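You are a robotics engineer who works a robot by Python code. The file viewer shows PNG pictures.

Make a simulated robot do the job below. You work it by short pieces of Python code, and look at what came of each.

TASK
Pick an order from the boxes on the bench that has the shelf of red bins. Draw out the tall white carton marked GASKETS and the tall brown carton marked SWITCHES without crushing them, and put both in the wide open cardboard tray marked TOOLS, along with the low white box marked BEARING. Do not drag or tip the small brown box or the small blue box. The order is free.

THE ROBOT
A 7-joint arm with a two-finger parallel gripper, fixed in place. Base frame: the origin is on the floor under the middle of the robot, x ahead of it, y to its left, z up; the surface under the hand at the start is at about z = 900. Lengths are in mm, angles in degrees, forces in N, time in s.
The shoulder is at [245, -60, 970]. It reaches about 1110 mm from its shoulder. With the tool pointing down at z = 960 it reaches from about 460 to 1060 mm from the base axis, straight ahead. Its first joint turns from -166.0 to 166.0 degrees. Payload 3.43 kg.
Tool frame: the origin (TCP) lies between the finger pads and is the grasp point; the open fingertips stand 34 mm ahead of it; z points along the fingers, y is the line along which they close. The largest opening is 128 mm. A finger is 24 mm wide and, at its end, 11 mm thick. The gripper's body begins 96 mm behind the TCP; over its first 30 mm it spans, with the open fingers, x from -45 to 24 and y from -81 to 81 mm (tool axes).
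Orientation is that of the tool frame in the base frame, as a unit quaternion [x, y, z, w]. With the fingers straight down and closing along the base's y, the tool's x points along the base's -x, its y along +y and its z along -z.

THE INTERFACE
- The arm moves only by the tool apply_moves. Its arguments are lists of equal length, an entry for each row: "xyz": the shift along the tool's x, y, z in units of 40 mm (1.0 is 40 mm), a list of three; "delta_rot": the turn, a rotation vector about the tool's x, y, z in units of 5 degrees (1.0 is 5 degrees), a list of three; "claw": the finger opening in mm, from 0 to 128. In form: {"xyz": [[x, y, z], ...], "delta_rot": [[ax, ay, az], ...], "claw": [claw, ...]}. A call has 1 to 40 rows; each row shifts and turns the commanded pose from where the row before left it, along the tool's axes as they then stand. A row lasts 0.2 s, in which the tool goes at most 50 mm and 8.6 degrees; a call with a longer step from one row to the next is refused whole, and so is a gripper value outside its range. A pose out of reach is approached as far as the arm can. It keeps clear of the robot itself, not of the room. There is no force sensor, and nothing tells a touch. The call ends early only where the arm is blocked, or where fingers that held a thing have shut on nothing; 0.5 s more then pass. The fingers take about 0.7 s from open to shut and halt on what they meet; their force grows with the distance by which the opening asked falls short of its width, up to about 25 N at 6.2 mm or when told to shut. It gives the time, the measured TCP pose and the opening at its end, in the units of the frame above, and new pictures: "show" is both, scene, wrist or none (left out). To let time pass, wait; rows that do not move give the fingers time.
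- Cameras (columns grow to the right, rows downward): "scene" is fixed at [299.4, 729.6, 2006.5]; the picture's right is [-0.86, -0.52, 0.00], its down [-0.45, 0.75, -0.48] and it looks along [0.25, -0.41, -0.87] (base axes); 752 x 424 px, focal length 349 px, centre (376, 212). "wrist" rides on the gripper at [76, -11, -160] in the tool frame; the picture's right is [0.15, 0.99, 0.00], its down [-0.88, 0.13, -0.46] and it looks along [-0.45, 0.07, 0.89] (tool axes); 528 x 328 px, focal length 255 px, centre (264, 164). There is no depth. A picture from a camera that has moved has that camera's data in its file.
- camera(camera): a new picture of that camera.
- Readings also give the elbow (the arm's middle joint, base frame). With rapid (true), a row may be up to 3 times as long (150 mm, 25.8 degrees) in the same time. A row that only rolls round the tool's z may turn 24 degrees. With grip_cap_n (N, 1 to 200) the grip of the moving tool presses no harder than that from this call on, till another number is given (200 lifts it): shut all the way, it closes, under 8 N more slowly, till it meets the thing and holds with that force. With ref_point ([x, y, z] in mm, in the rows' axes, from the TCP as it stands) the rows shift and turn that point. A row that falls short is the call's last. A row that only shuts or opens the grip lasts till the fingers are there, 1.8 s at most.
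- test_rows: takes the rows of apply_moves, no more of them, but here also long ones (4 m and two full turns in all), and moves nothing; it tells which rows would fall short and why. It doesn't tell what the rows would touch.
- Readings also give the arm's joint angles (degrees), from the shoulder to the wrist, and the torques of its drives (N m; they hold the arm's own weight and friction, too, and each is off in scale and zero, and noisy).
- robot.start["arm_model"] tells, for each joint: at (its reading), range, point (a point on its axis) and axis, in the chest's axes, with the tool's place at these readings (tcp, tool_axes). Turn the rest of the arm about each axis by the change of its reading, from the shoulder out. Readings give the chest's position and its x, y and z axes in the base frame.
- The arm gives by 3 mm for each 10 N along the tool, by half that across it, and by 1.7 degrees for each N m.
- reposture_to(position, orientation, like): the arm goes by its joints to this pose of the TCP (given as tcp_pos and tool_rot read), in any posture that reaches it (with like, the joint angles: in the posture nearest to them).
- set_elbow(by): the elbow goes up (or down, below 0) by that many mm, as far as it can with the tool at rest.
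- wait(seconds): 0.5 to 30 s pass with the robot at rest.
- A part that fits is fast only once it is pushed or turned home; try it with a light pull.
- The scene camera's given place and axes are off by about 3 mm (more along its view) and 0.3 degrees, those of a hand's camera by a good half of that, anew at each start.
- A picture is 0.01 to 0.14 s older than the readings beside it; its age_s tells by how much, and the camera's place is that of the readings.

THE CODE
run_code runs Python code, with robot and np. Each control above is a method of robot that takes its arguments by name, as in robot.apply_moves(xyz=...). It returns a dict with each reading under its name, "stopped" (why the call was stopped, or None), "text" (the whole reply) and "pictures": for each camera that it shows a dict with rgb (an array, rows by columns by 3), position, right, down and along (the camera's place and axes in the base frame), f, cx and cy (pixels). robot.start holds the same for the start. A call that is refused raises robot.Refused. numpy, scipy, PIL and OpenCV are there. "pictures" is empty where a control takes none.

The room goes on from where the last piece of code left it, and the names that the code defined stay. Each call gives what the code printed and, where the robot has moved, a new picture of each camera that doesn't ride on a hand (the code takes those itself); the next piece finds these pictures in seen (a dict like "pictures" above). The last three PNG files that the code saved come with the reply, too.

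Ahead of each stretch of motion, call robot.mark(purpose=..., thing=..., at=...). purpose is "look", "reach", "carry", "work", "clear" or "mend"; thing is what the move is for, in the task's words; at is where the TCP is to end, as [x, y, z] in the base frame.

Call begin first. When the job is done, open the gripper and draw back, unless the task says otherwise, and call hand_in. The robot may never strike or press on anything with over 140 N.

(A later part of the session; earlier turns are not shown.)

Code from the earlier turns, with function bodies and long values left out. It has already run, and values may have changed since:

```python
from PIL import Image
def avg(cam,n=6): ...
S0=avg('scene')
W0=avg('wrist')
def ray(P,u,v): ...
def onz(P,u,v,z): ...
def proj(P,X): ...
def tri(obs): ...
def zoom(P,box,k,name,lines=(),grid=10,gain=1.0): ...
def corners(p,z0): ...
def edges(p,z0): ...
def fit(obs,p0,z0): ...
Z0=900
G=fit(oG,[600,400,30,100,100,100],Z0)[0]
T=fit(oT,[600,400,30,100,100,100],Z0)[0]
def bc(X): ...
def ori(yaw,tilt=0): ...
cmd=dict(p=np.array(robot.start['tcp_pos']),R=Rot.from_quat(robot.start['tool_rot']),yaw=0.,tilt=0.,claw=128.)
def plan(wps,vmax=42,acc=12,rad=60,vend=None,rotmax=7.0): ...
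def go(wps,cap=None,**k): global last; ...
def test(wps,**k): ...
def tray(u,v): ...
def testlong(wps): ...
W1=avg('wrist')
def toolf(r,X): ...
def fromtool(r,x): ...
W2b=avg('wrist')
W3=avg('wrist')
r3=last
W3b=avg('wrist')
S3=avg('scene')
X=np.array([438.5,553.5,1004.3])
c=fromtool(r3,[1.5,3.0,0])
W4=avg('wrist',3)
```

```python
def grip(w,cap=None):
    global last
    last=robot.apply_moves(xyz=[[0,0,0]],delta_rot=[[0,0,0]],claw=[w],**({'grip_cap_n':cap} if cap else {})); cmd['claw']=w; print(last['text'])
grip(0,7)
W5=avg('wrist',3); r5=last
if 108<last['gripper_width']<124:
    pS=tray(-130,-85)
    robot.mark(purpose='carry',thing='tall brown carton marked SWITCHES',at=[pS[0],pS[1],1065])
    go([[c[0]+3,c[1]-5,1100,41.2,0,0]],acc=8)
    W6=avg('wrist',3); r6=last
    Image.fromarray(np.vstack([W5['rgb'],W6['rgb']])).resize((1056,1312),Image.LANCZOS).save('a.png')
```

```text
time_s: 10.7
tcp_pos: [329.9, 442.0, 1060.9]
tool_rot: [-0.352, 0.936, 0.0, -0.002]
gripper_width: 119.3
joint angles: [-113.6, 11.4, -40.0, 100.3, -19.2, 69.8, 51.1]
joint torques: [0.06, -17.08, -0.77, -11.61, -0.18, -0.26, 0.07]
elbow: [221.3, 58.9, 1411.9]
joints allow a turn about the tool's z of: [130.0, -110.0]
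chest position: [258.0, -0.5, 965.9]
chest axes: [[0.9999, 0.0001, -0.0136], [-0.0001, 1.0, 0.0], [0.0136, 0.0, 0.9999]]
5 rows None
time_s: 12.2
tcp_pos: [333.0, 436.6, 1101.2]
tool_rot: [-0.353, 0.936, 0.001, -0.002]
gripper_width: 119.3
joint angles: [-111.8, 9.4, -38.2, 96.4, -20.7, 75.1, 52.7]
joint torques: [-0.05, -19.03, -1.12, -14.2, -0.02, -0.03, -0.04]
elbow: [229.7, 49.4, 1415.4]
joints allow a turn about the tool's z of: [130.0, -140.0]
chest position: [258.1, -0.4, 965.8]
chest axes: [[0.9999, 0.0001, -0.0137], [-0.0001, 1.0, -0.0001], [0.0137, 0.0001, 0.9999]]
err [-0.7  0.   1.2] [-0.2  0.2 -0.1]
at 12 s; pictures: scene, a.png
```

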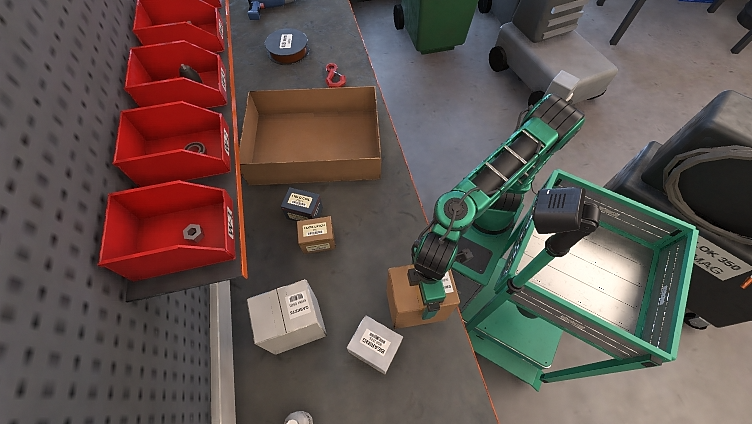

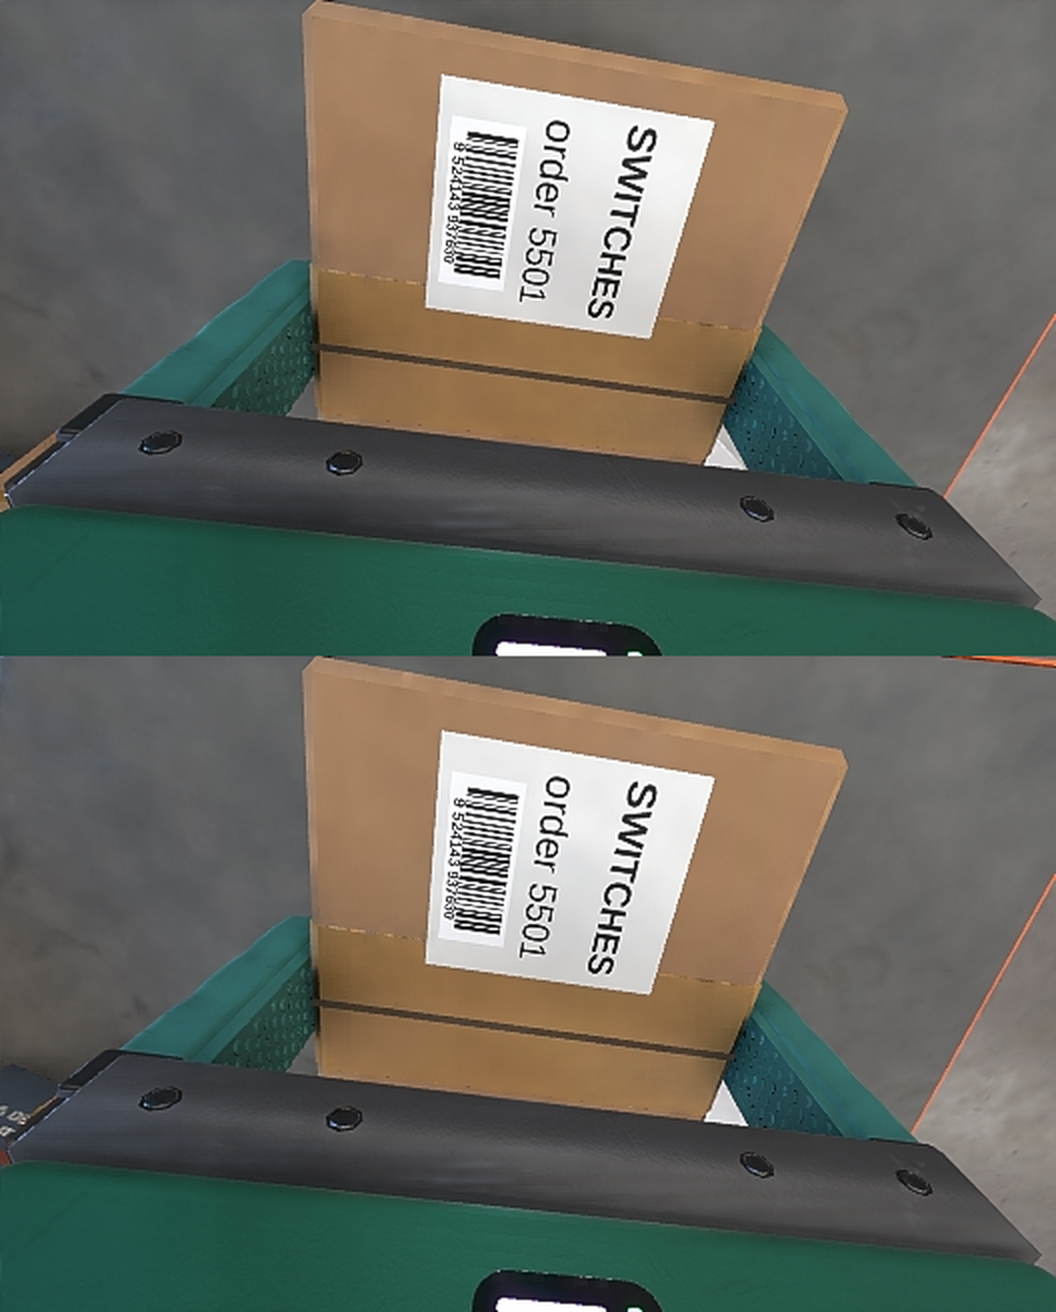

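```python
pS=tray(-125,-82)
wp=[[400,375,1245,40.5,0,0],[pS[0]-4,pS[1]+3,1245,34.4,0,0],[pS[0],pS[1],1210,34.4,0,0]]
test(wp,rad=[110,70],acc=9,vmax=42)
go(wp,rad=[110,70],acc=9,vmax=42)
W7=avg('wrist',3); r7=last
zoom(W7,(0,0,528,328),3,'a.png',grid=20,lines=edges(T,Z0))
```

```text
25 every row is in reach
25 rows None
time_s: 18.3
tcp_pos: [929.4, -76.5, 1212.2]
tool_rot: [-0.296, 0.955, 0.0, -0.001]
gripper_width: 119.2
joint angles: [2.0, 33.5, 0.9, 40.9, -2.5, 104.8, -33.3]
joint torques: [-0.08, -35.29, 0.16, -13.88, 0.03, 0.09, 0.06]
elbow: [530.2, -67.6, 1324.9]
joints allow a turn about the tool's z of: [30.0, -170.0]
chest position: [258.3, -0.5, 965.8]
chest axes: [[0.9999, 0.0, -0.014], [0.0, 1.0, 0.0], [0.014, 0.0, 0.9999]]
err [-0.9 -1.5  2.2] [-0.   0.1 -0. ]
at 18 s; pictures: scene, a.png
```

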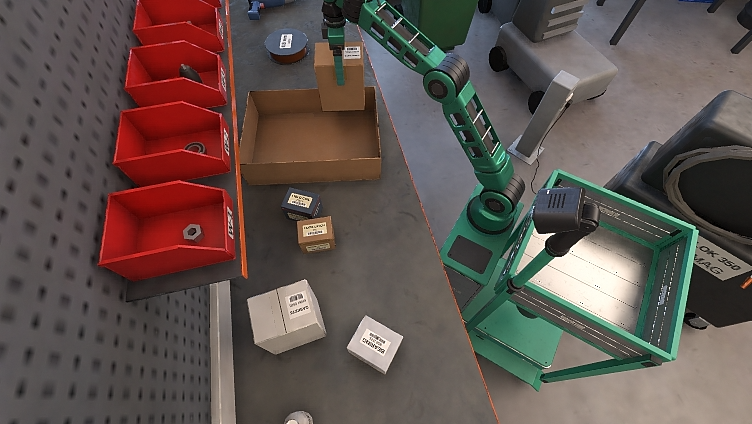

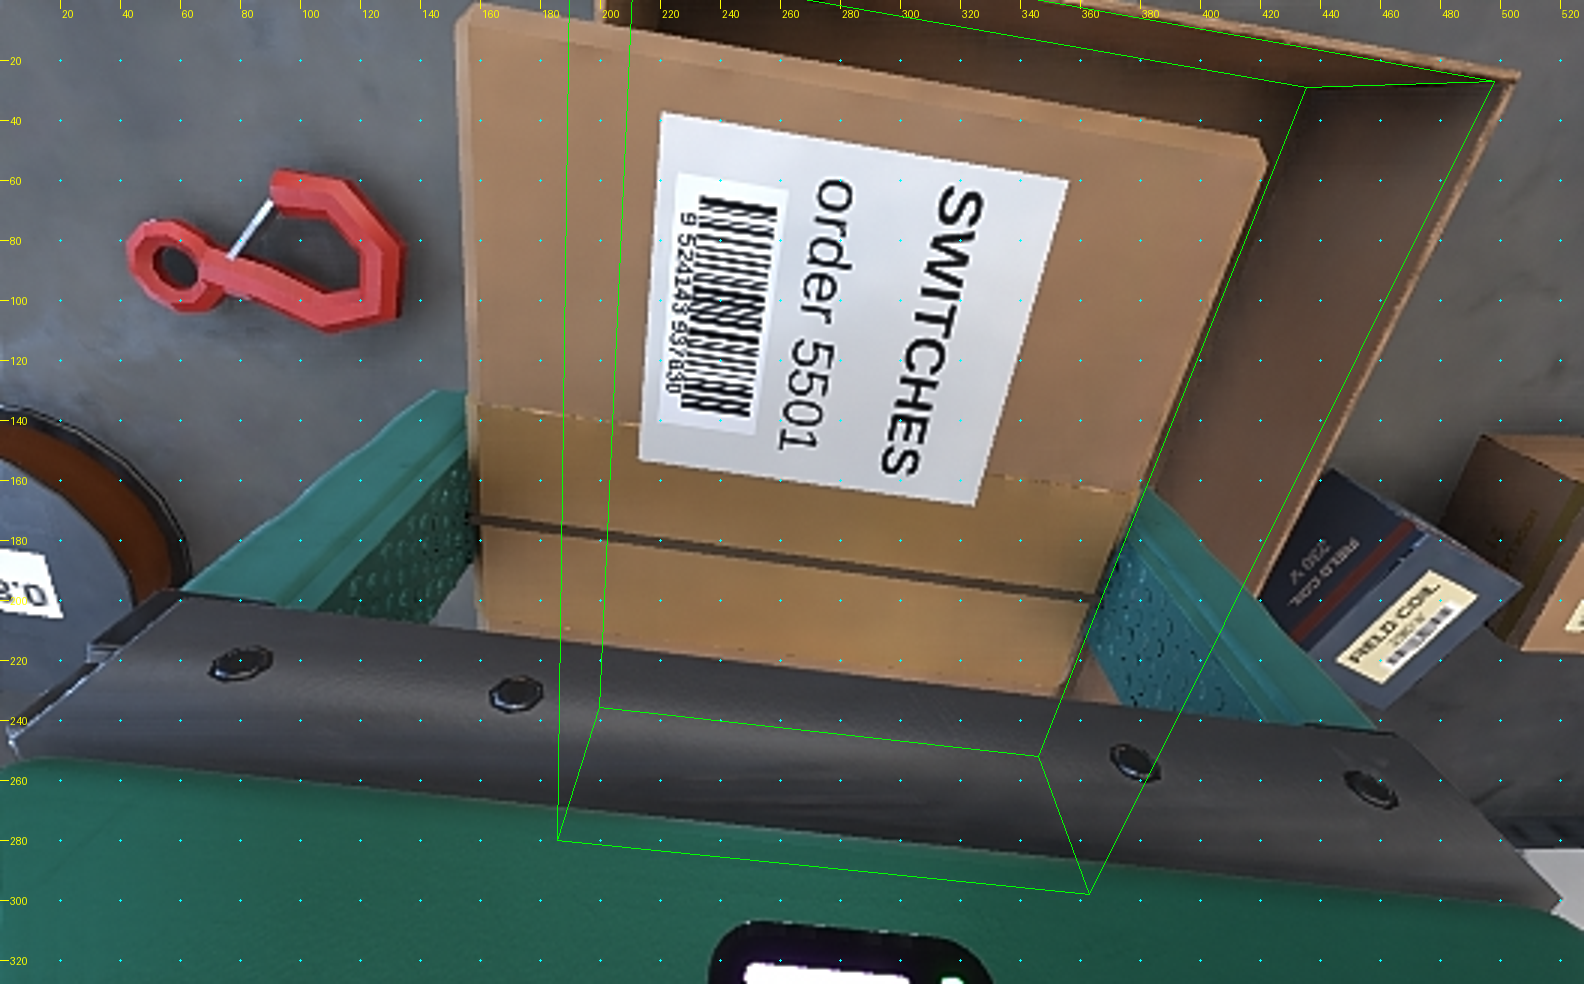

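```python
def tuv(X):
    a=np.radians(T[2]); d=np.asarray(X)[:2]-T[:2]; return np.array([d@[np.cos(a),np.sin(a)],d@[-np.sin(a),np.cos(a)]])
X=tri([(W7,507,23.5),(W0,293.8,145.5),(S0,380.8,158.3)]);print(X,tuv(X[0]))
print(tuv(onz(W7,201.5,3,1031)),tuv(onz(W7,418,197,1031)))
pS=tray(-125,-71)
robot.mark(purpose='carry',thing='tall brown carton marked SWITCHES',at=[pS[0],pS[1],1064])
go([[pS[0],pS[1],1170,34.4,0,0],[pS[0],pS[1],1063.5,34.4,0,0]],rad=30,acc=9,vmax=28,vend=4)
W8=avg('wrist',3); r8=last; S8=avg('scene',3)
Image.fromarray(np.vstack([W7['rgb'],W8['rgb']])).resize((1056,1312),Image.LANCZOS).save('a.png')
zoom(S8,(230,40,395,200),7,'b.png')
```

```text
(array([ 672.4,   75.2, 1031.1]), [array([0.2, 2.4]), array([-1.2,  0.5]), array([0.7, 0.4])]) [-252.8  187.7]
[-222.9 -167.9] [ -8.6 184.9]
10 rows None
time_s: 20.8
tcp_pos: [923.6, -66.4, 1065.4]
tool_rot: [-0.296, 0.955, 0.0, -0.001]
gripper_width: 119.3
joint angles: [0.0, 28.6, -1.5, 70.2, -3.8, 80.5, -32.0]
joint torques: [0.58, -31.33, 0.11, -12.07, -0.06, 0.53, 0.01]
elbow: [500.4, -61.4, 1347.5]
joints allow a turn about the tool's z of: [280.0, -210.0]
chest position: [258.2, -0.5, 965.8]
chest axes: [[0.9999, 0.0, -0.0139], [0.0, 1.0, 0.0], [0.0139, 0.0, 0.9999]]
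err [-0.5 -0.5  1.9] [-0.   0.1 -0. ]
at 21 s; pictures: scene, a.png, b.png
```

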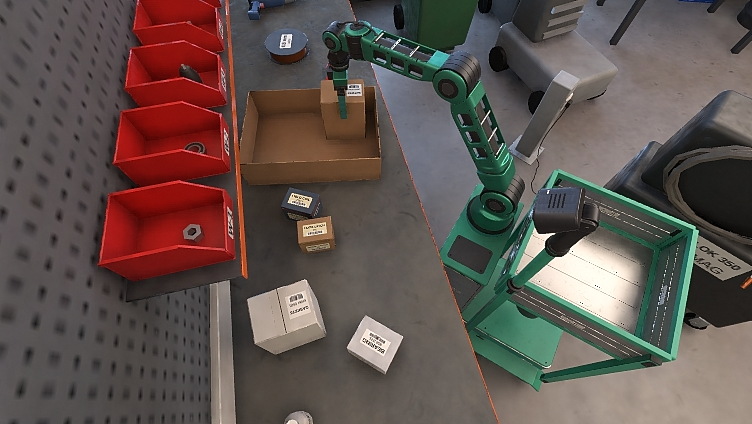

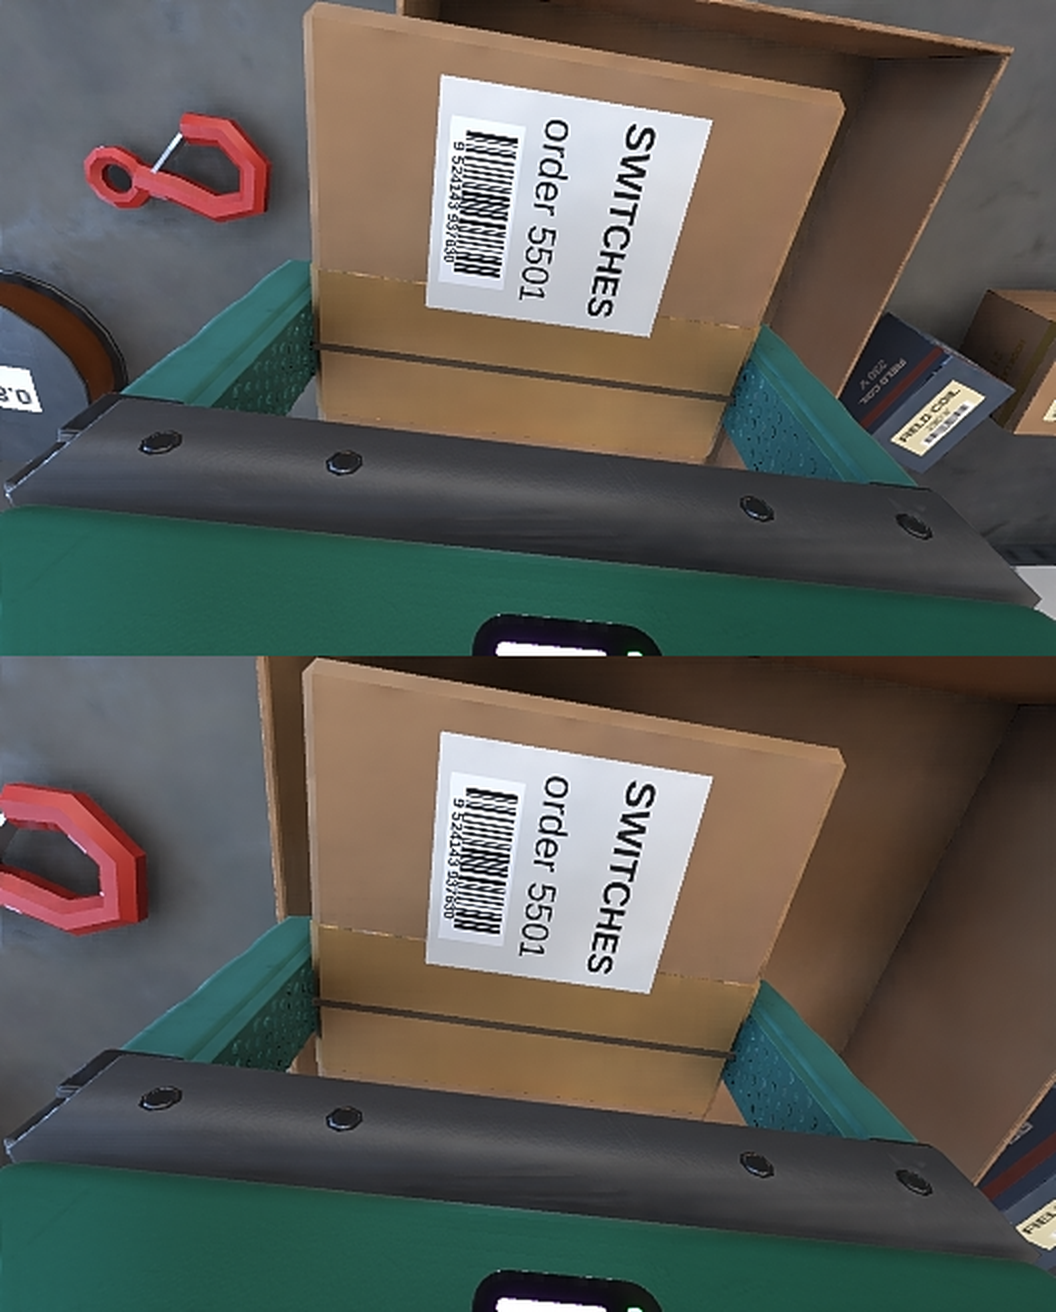

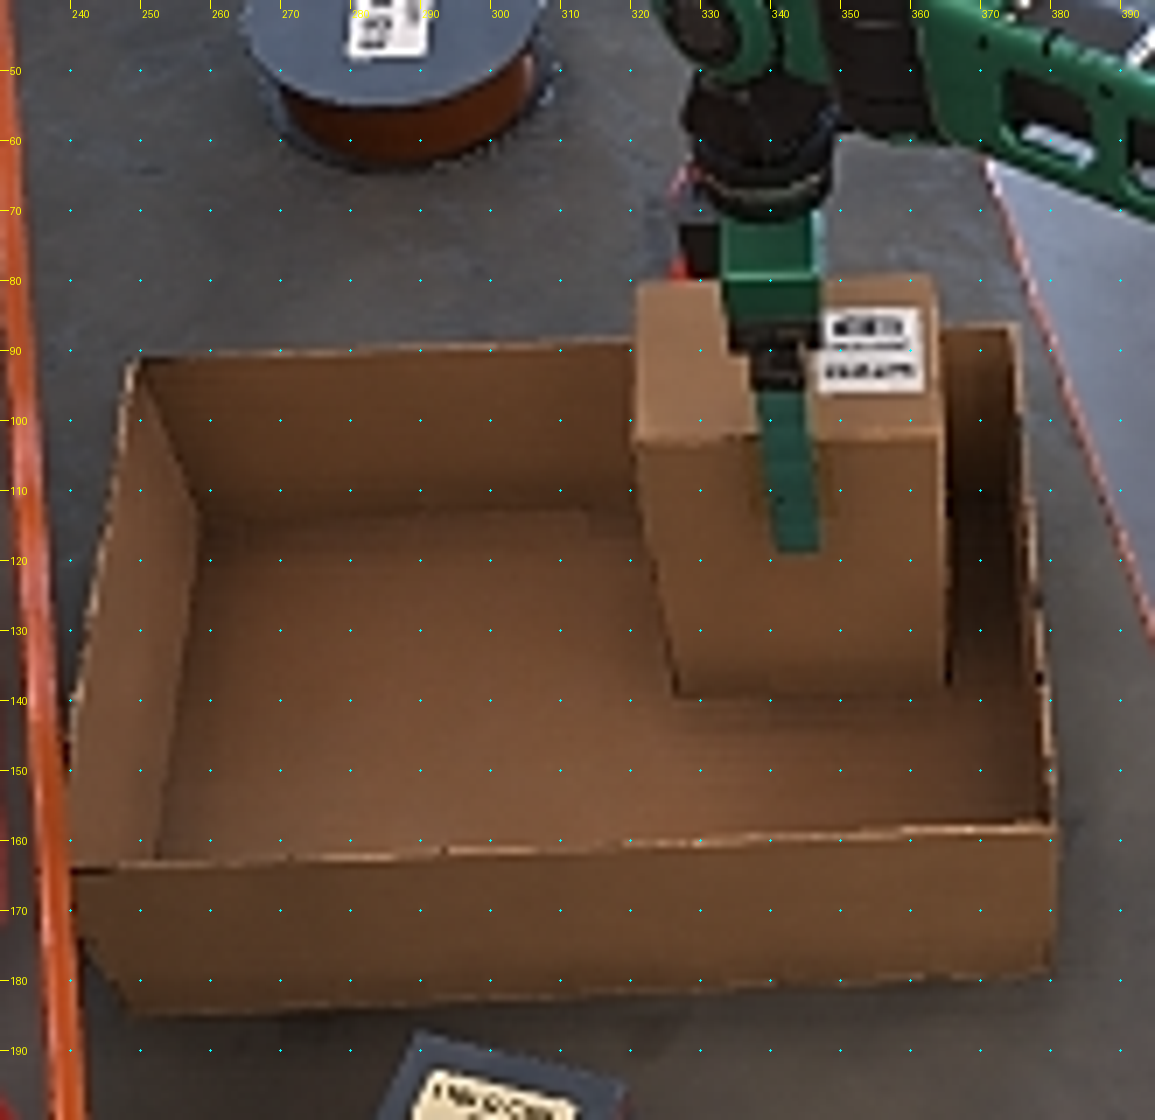

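```python
robot.mark(purpose='clear',thing='tall brown carton marked SWITCHES',at=[pS[0],pS[1],1160])
grip(128)
assert last['gripper_width']>126
gG=np.array([616.5,671.5,1062]); axG=ori(50.6,30).apply([0,0,1])
pre=gG-102*axG; via=gG-170*axG
wp=[[pS[0],pS[1],1200,34.4,0,128],[*via,50.6,30,128],[*pre,50.6,30,128]]
test(wp,rad=[55,55])
robot.mark(purpose='reach',thing='tall white carton marked GASKETS',at=gG.tolist())
go(wp,rad=[55,55],vend=8)
W9=avg('wrist'); r9=last
zoom(W9,(0,0,528,328),3,'a.png',grid=20,lines=edges(G,Z0))
zoom(W9,(120,0,430,240),5,'b.png')
```

```text
time_s: 21.3
tcp_pos: [921.9, -67.2, 1064.6]
tool_rot: [-0.296, 0.955, 0.0, -0.002]
gripper_width: 128.3
joint angles: [0.1, 28.6, -1.5, 70.4, -3.8, 80.4, -32.0]
joint torques: [0.58, -30.98, 0.17, -12.06, -0.04, -0.03, 0.01]
elbow: [500.4, -62.4, 1350.9]
joints allow a turn about the tool's z of: [280.0, -210.0]
chest position: [258.2, -0.5, 965.8]
chest axes: [[0.9999, 0.0, -0.0138], [0.0, 1.0, 0.0], [0.0138, 0.0, 0.9999]]
26 every row is in reach
27 rows None
time_s: 27.1
tcp_pos: [583.5, 632.6, 1152.0]
tool_rot: [-0.414, 0.873, 0.109, 0.235]
gripper_width: 128.3
joint angles: [-63.1, 28.1, 16.5, 64.5, 37.3, 53.8, -11.9]
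joint torques: [0.47, -30.4, 1.9, -12.71, -0.28, -0.65, 0.07]
elbow: [346.7, 169.6, 1351.6]
joints allow a turn about the tool's z of: [220.0, -240.0]
chest position: [258.0, -0.4, 965.9]
chest axes: [[0.9999, 0.0, -0.0137], [0.0, 1.0, 0.0], [0.0137, 0.0, 0.9999]]
err [-0.6  0.5  1.7] [ 0.2 -0.  -0.2]
at 27 s; pictures: scene, a.png, b.png
```

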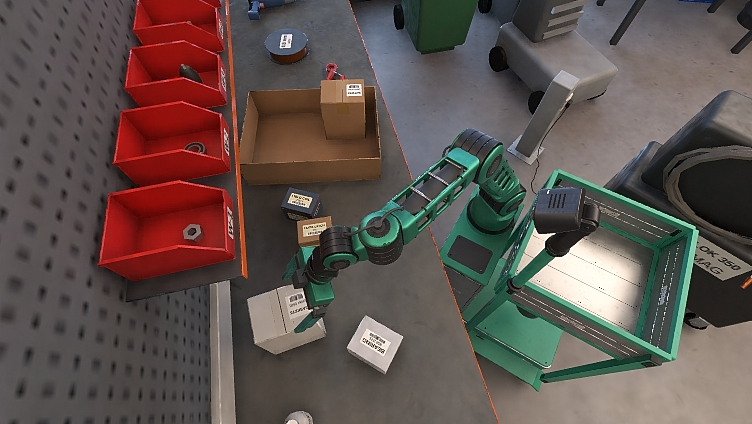

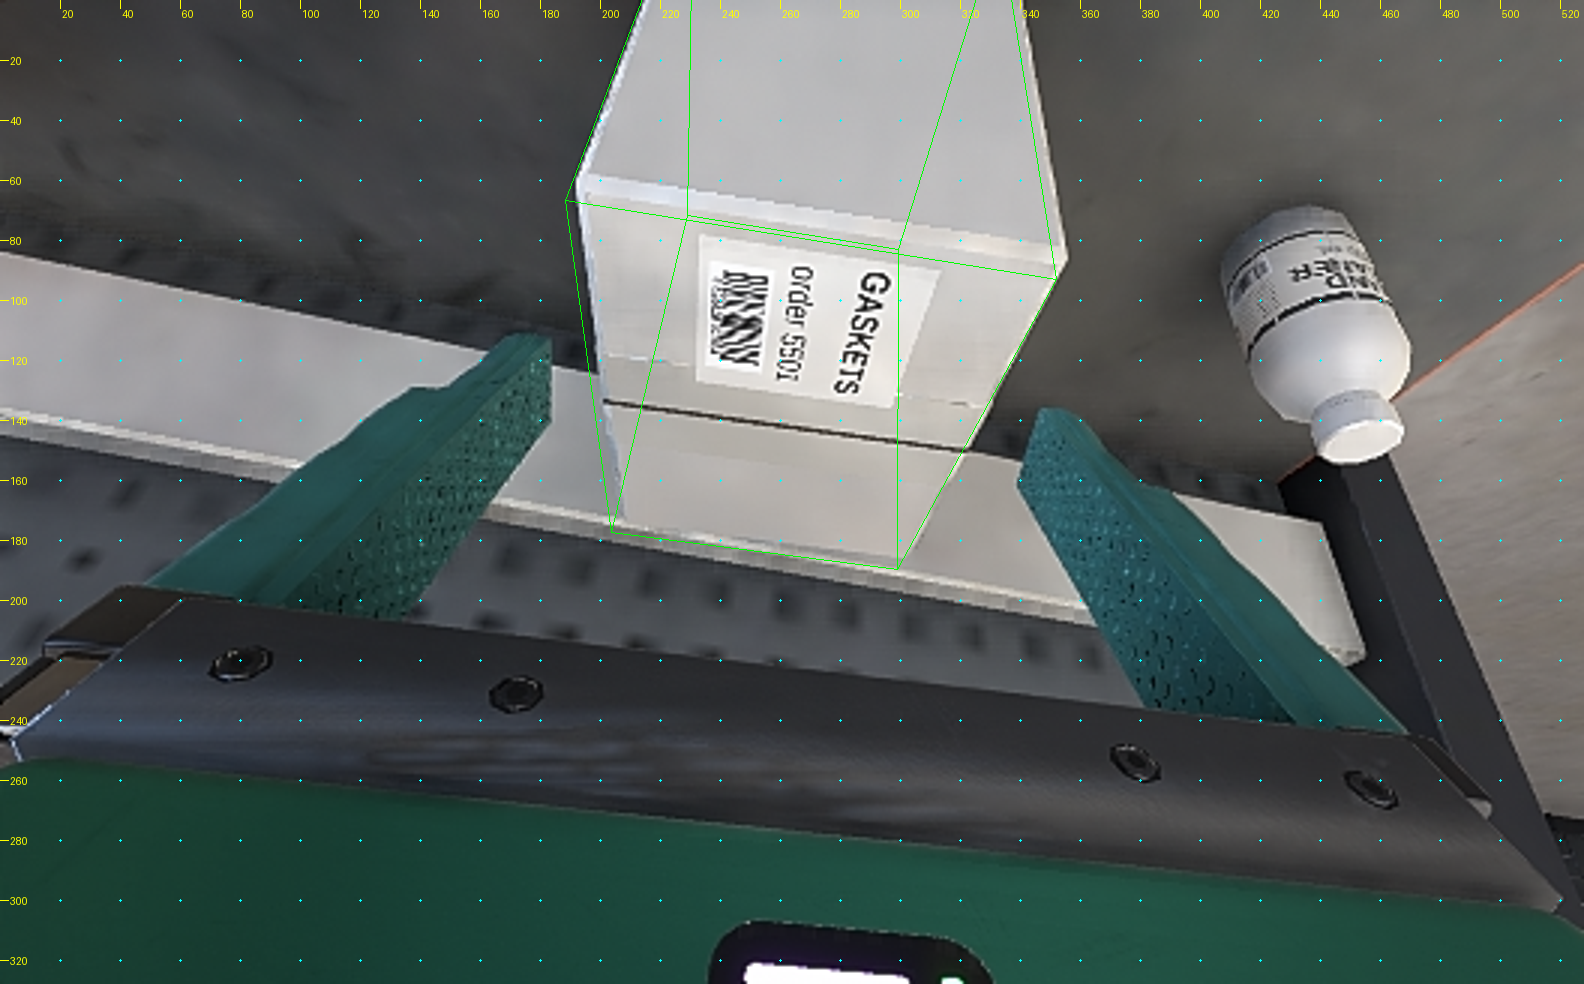

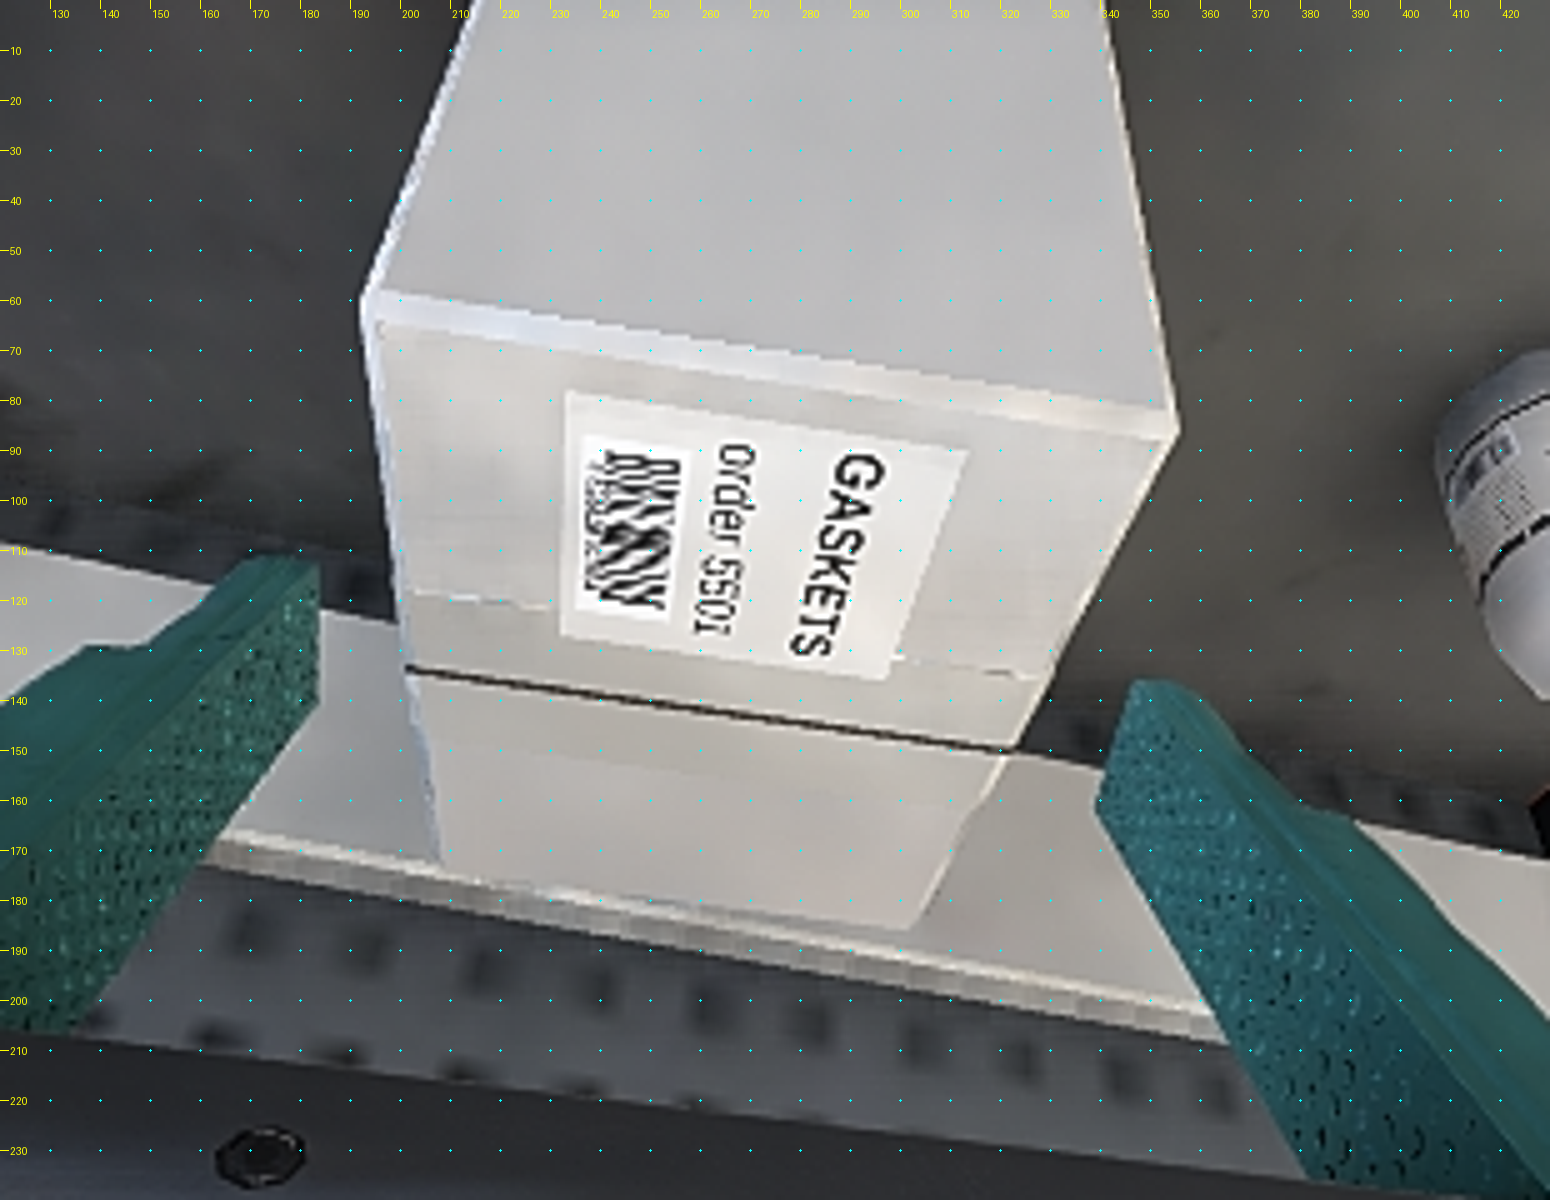

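```python
for z in (1097,1100):
    pts=[onz(W9,*uv,z) for uv in [(201,133.5),(323,150.3),(191.8,62),(356,86.5),(207.5,172),(302,185.5)]]
    print(z,[toolf(r9,p) for p in pts]); print((pts[0]+pts[1])/2)
    d=pts[1]-pts[0]; print('yaw seam',np.degrees(np.arctan2(d[1],d[0]))-90); d=pts[4]+pts[5]-pts[2]-pts[3]; print('yaw sides',np.degrees(np.arctan2(d[1],d[0])))
    d=onz(W9,352,88,z)-onz(W9,196,64,z); print(np.degrees(np.arctan2(d[1],d[0]))-90)
print(toolf(r9,gG))
```

```text
1097 [array([-17. , -58.9,  73.6]), array([-16.6,  61.9,  72.8]), array([ 51.9, -59.1,  33.8]), array([52.9, 60.3, 32.7]), array([-80.1, -56.8, 110.1]), array([-82.5,  60.2, 110.9])]
[ 614.9  673.  1097. ]
yaw seam 51.04526619977665
yaw sides 51.07315838461627
51.025365933213635
1100 [array([-15.2, -57.9,  69.1]), array([-14.8,  60.5,  68.3]), array([ 52.4, -58.1,  30.1]), array([53.4, 58.9, 28.9]), array([-77. , -55.9, 104.8]), array([-79.4,  58.8, 105.6])]
[ 612.7  669.9 1100. ]
yaw seam 51.04526619977668
yaw sides 51.07315838461625
51.025365933213635
[  0.9  -0.5 103.4]
at 27 s; pictures: none, as the robot has not moved
```

```python
gG=np.array([616.3,671.8,1060.5])
go([[*gG,50.9,30,128]],acc=7,vmax=25)
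W10=avg('wrist',3); r10=last
zoom(W10,(0,0,528,328),3,'a.png',grid=20)
```

```text
8 rows None
time_s: 29.2
tcp_pos: [615.0, 672.5, 1060.5]
tool_rot: [-0.414, 0.873, 0.109, 0.235]
gripper_width: 128.3
joint angles: [-60.7, 35.7, 18.3, 65.1, 33.3, 46.1, -9.0]
joint torques: [0.55, -34.49, 2.43, -12.01, -0.22, -0.67, 0.0]
elbow: [378.9, 205.8, 1317.9]
joints allow a turn about the tool's z of: [220.0, -240.0]
chest position: [258.1, -0.4, 965.9]
chest axes: [[0.9999, 0.0, -0.0137], [0.0, 1.0, -0.0001], [0.0137, 0.0001, 0.9999]]
err [-1.3  0.7  0. ] [ 0.3 -0.   0.1]
at 29 s; pictures: scene, a.png
```

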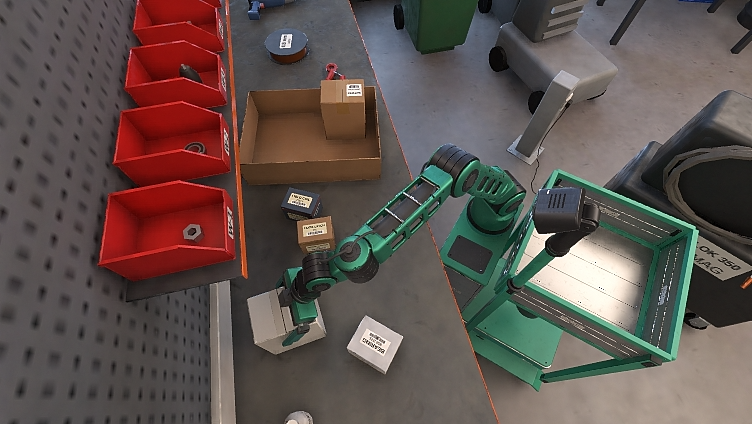

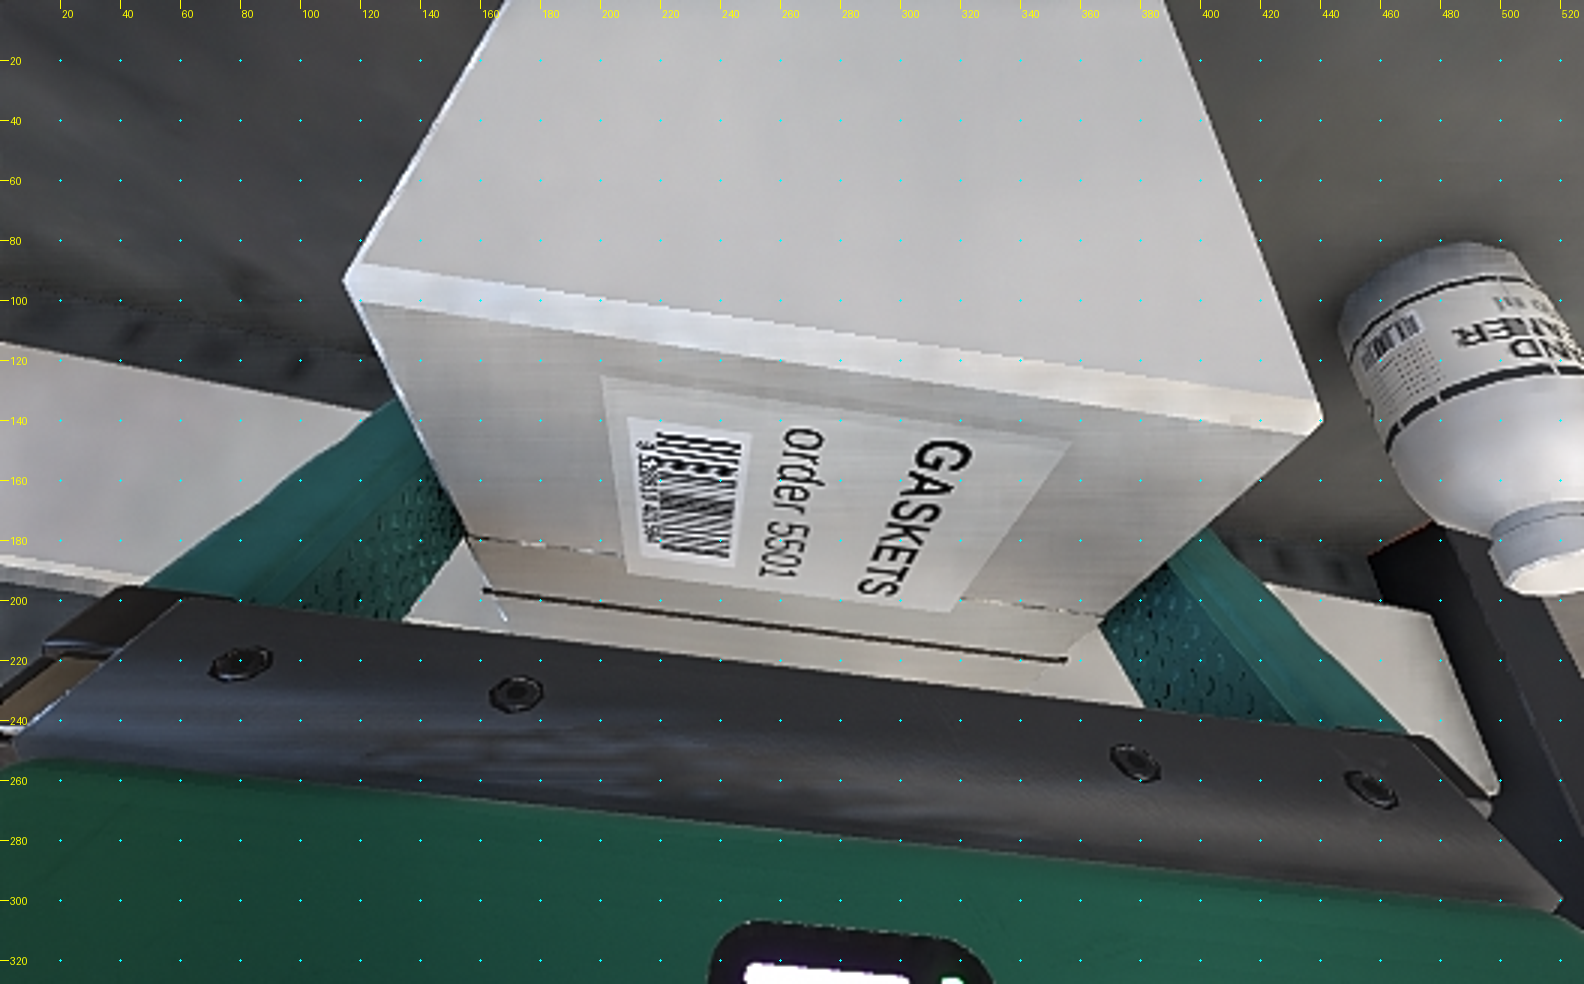

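```python
grip(0,7)
W11=avg('wrist',3); r11=last
pG=tray(30,88)
if 108<last['gripper_width']<124:
    robot.mark(purpose='carry',thing='tall white carton marked GASKETS',at=[pG[0],pG[1],1064])
    go([[gG[0]-10,gG[1]-13,1100,50.9,30,0]],acc=8)
    W12=avg('wrist',3); r12=last
    Image.fromarray(np.vstack([W11['rgb'],W12['rgb']])).resize((1056,1312),Image.LANCZOS).save('a.png')
print(pG,bc(np.r_[pG,0]))
```

```text
time_s: 30.3
tcp_pos: [615.0, 673.0, 1061.0]
tool_rot: [-0.413, 0.873, 0.11, 0.234]
gripper_width: 119.3
joint angles: [-60.5, 35.7, 18.5, 64.9, 33.1, 46.3, -9.0]
joint torques: [-0.15, -34.26, 2.84, -13.05, -0.34, -0.75, 0.02]
elbow: [377.1, 205.4, 1319.1]
joints allow a turn about the tool's z of: [220.0, -240.0]
chest position: [258.1, -0.5, 965.8]
chest axes: [[0.9999, 0.0, -0.0137], [0.0, 1.0, 0.0], [0.0137, 0.0, 0.9999]]
5 rows None
time_s: 31.7
tcp_pos: [605.5, 660.1, 1101.3]
tool_rot: [-0.413, 0.874, 0.109, 0.234]
gripper_width: 119.3
joint angles: [-61.8, 33.0, 17.1, 63.7, 34.4, 50.0, -10.1]
joint torques: [0.35, -36.7, 1.72, -14.71, -0.18, -1.31, 0.01]
elbow: [369.3, 193.2, 1333.1]
joints allow a turn about the tool's z of: [220.0, -240.0]
chest position: [258.2, -0.3, 965.8]
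chest axes: [[0.9999, 0.0, -0.0138], [0.0, 1.0, -0.0002], [0.0138, 0.0002, 0.9999]]
err [-0.8  1.3  1.3] [0.3 0.1 0.2]
[962.  152.9] [ 789.8 -570.1    0. ]
at 32 s; pictures: scene, a.png
```

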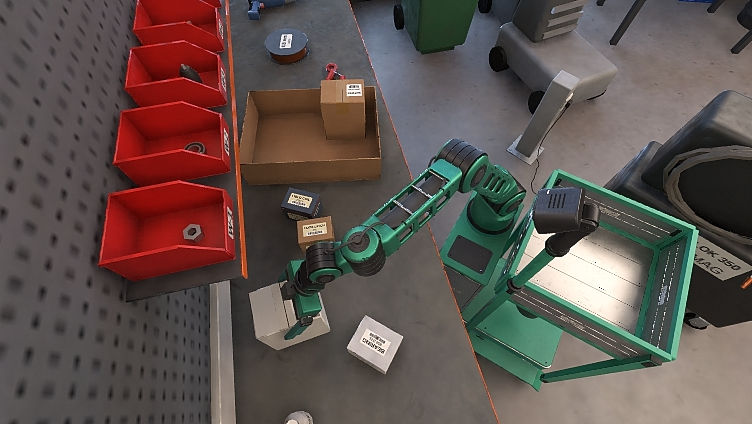

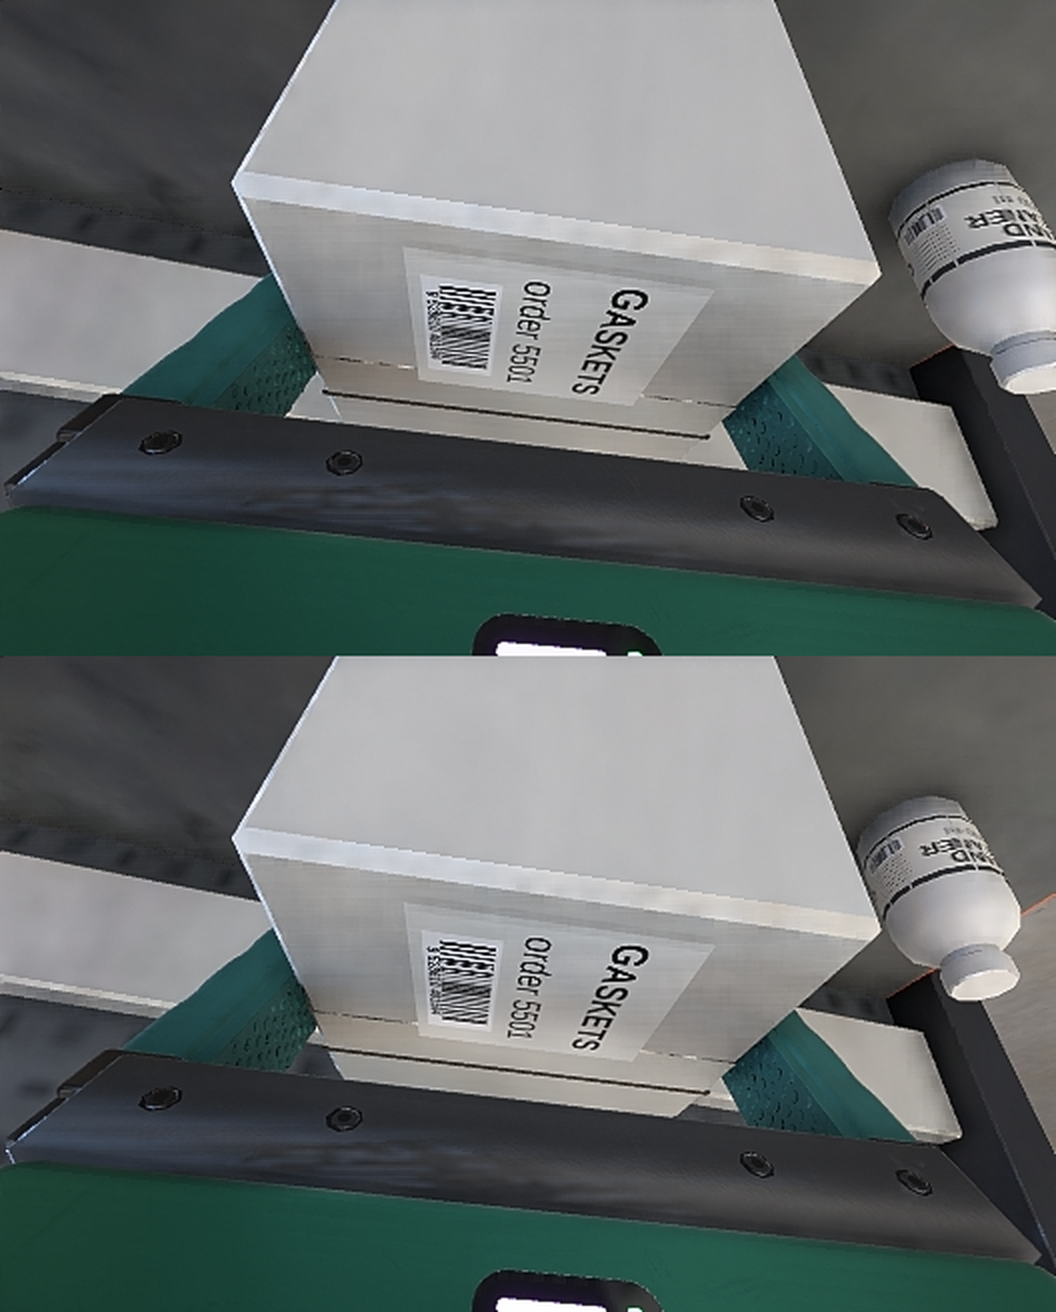

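```python
wp=[[548,575,1240,49,30,0],[pG[0],pG[1],1240,34.4,30,0],[pG[0],pG[1],1063.5,34.4,30,0]]
test(wp,rad=[85,55],acc=8,vmax=36,vend=4)
go(wp,rad=[85,55],acc=8,vmax=36,vend=4)
W13=avg('wrist',3); r13=last; S13=avg('scene',4)
Image.fromarray(np.vstack([W12['rgb'],W13['rgb']])).resize((1056,1312),Image.LANCZOS).save('a.png')
zoom(S13,(230,40,415,390),4,'b.png')
```

```text
32 every row is in reach
32 rows None
time_s: 38.3
tcp_pos: [962.4, 152.2, 1067.2]
tool_rot: [-0.284, 0.923, 0.075, 0.25]
gripper_width: 119.2
joint angles: [0.4, 23.4, 18.8, 84.7, -2.8, 43.4, -17.0]
joint torques: [-0.59, -26.58, 2.65, -11.43, -0.51, -0.08, -0.07]
elbow: [458.8, -50.2, 1372.3]
joints allow a turn about the tool's z of: [230.0, -200.0]
chest position: [258.2, -0.5, 965.8]
chest axes: [[0.9999, 0.0, -0.0138], [0.0, 1.0, 0.0], [0.0138, 0.0, 0.9999]]
err [ 0.4 -0.7  3.7] [ 0.3 -0.2  0.1]
at 38 s; pictures: scene, a.png, b.png
```

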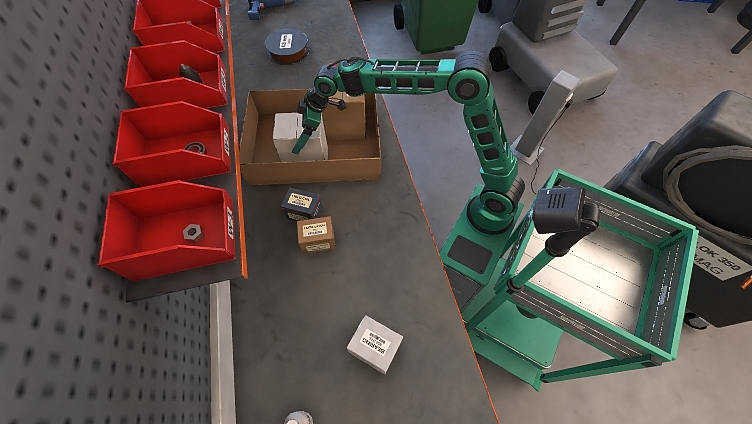

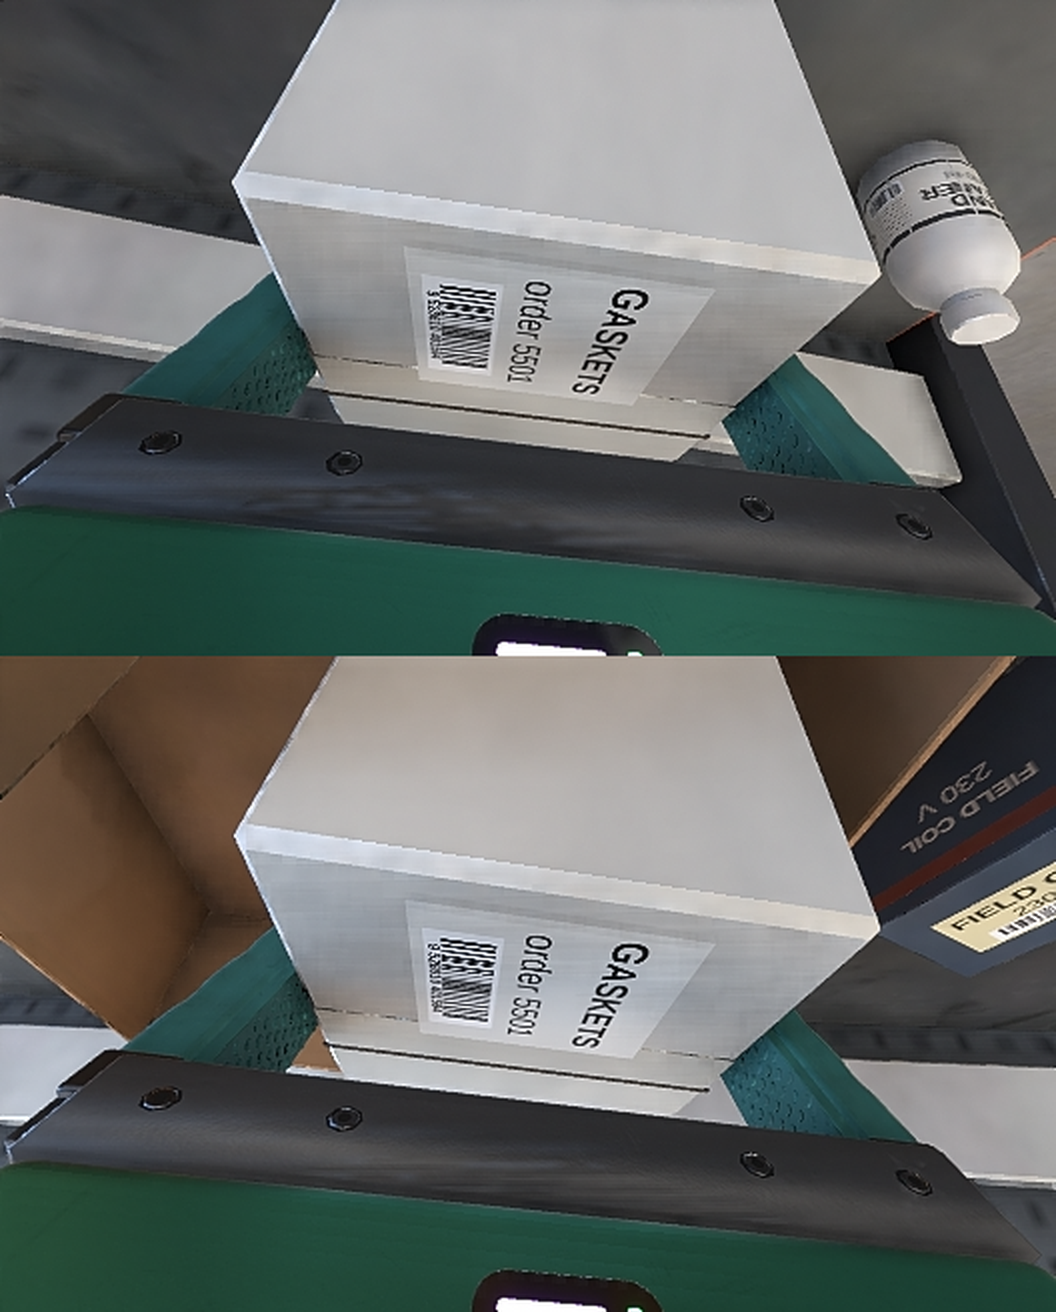

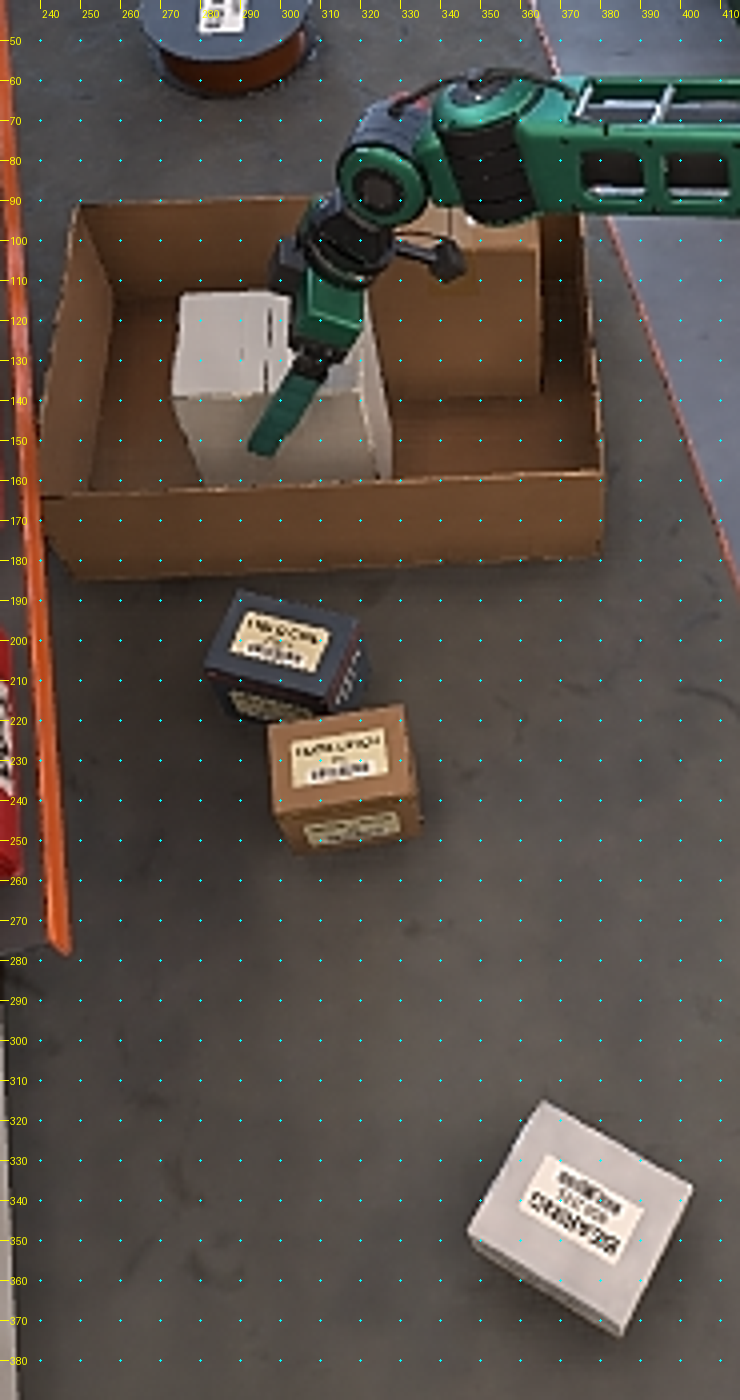

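```python
back=cmd['p']-165*ori(34.4,30).apply([0,0,1])
robot.mark(purpose='clear',thing='tall white carton marked GASKETS',at=back.tolist())
grip(128)
assert last['gripper_width']>126
wp=[[*back,34.4,30,128],[381,598,1170,2,0,128],[378,602,1072,2,0,128]]
test(wp,rad=[55,90])
robot.mark(purpose='reach',thing='low white box marked BEARING',at=[378,602,975])
go(wp,rad=[55,90],vend=8)
W14=avg('wrist'); r14=last
zoom(W14,(120,0,430,240),5,'b.png')
```

```text
time_s: 39.1
tcp_pos: [960.7, 152.1, 1064.6]
tool_rot: [-0.285, 0.923, 0.077, 0.249]
gripper_width: 128.0
joint angles: [0.4, 23.4, 18.8, 85.0, -2.8, 43.2, -17.0]
joint torques: [0.49, -27.83, 2.23, -12.47, -0.35, -0.65, 0.01]
elbow: [458.8, -50.2, 1372.3]
joints allow a turn about the tool's z of: [230.0, -200.0]
chest position: [258.1, -0.5, 965.8]
chest axes: [[0.9999, 0.0, -0.0138], [0.0, 1.0, 0.0], [0.0138, 0.0, 0.9999]]
26 every row is in reach
27 rows None
time_s: 46.1
tcp_pos: [377.9, 601.6, 1073.6]
tool_rot: [-0.018, 1.0, -0.001, 0.001]
gripper_width: 128.0
joint angles: [-81.0, 32.7, 7.0, 63.4, 39.0, 82.6, 46.0]
joint torques: [0.42, -32.25, 1.16, -11.65, 0.11, 0.0, 0.09]
elbow: [286.8, 217.6, 1329.4]
joints allow a turn about the tool's z of: [170.0, -330.0]
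chest position: [258.0, -0.4, 965.9]
chest axes: [[0.9999, 0.0, -0.0137], [0.0, 1.0, -0.0001], [0.0137, 0.0001, 0.9999]]
err [-0.1 -0.4  1.6] [ 0.1 -0.1 -0.1]
at 46 s; pictures: scene, b.png
```

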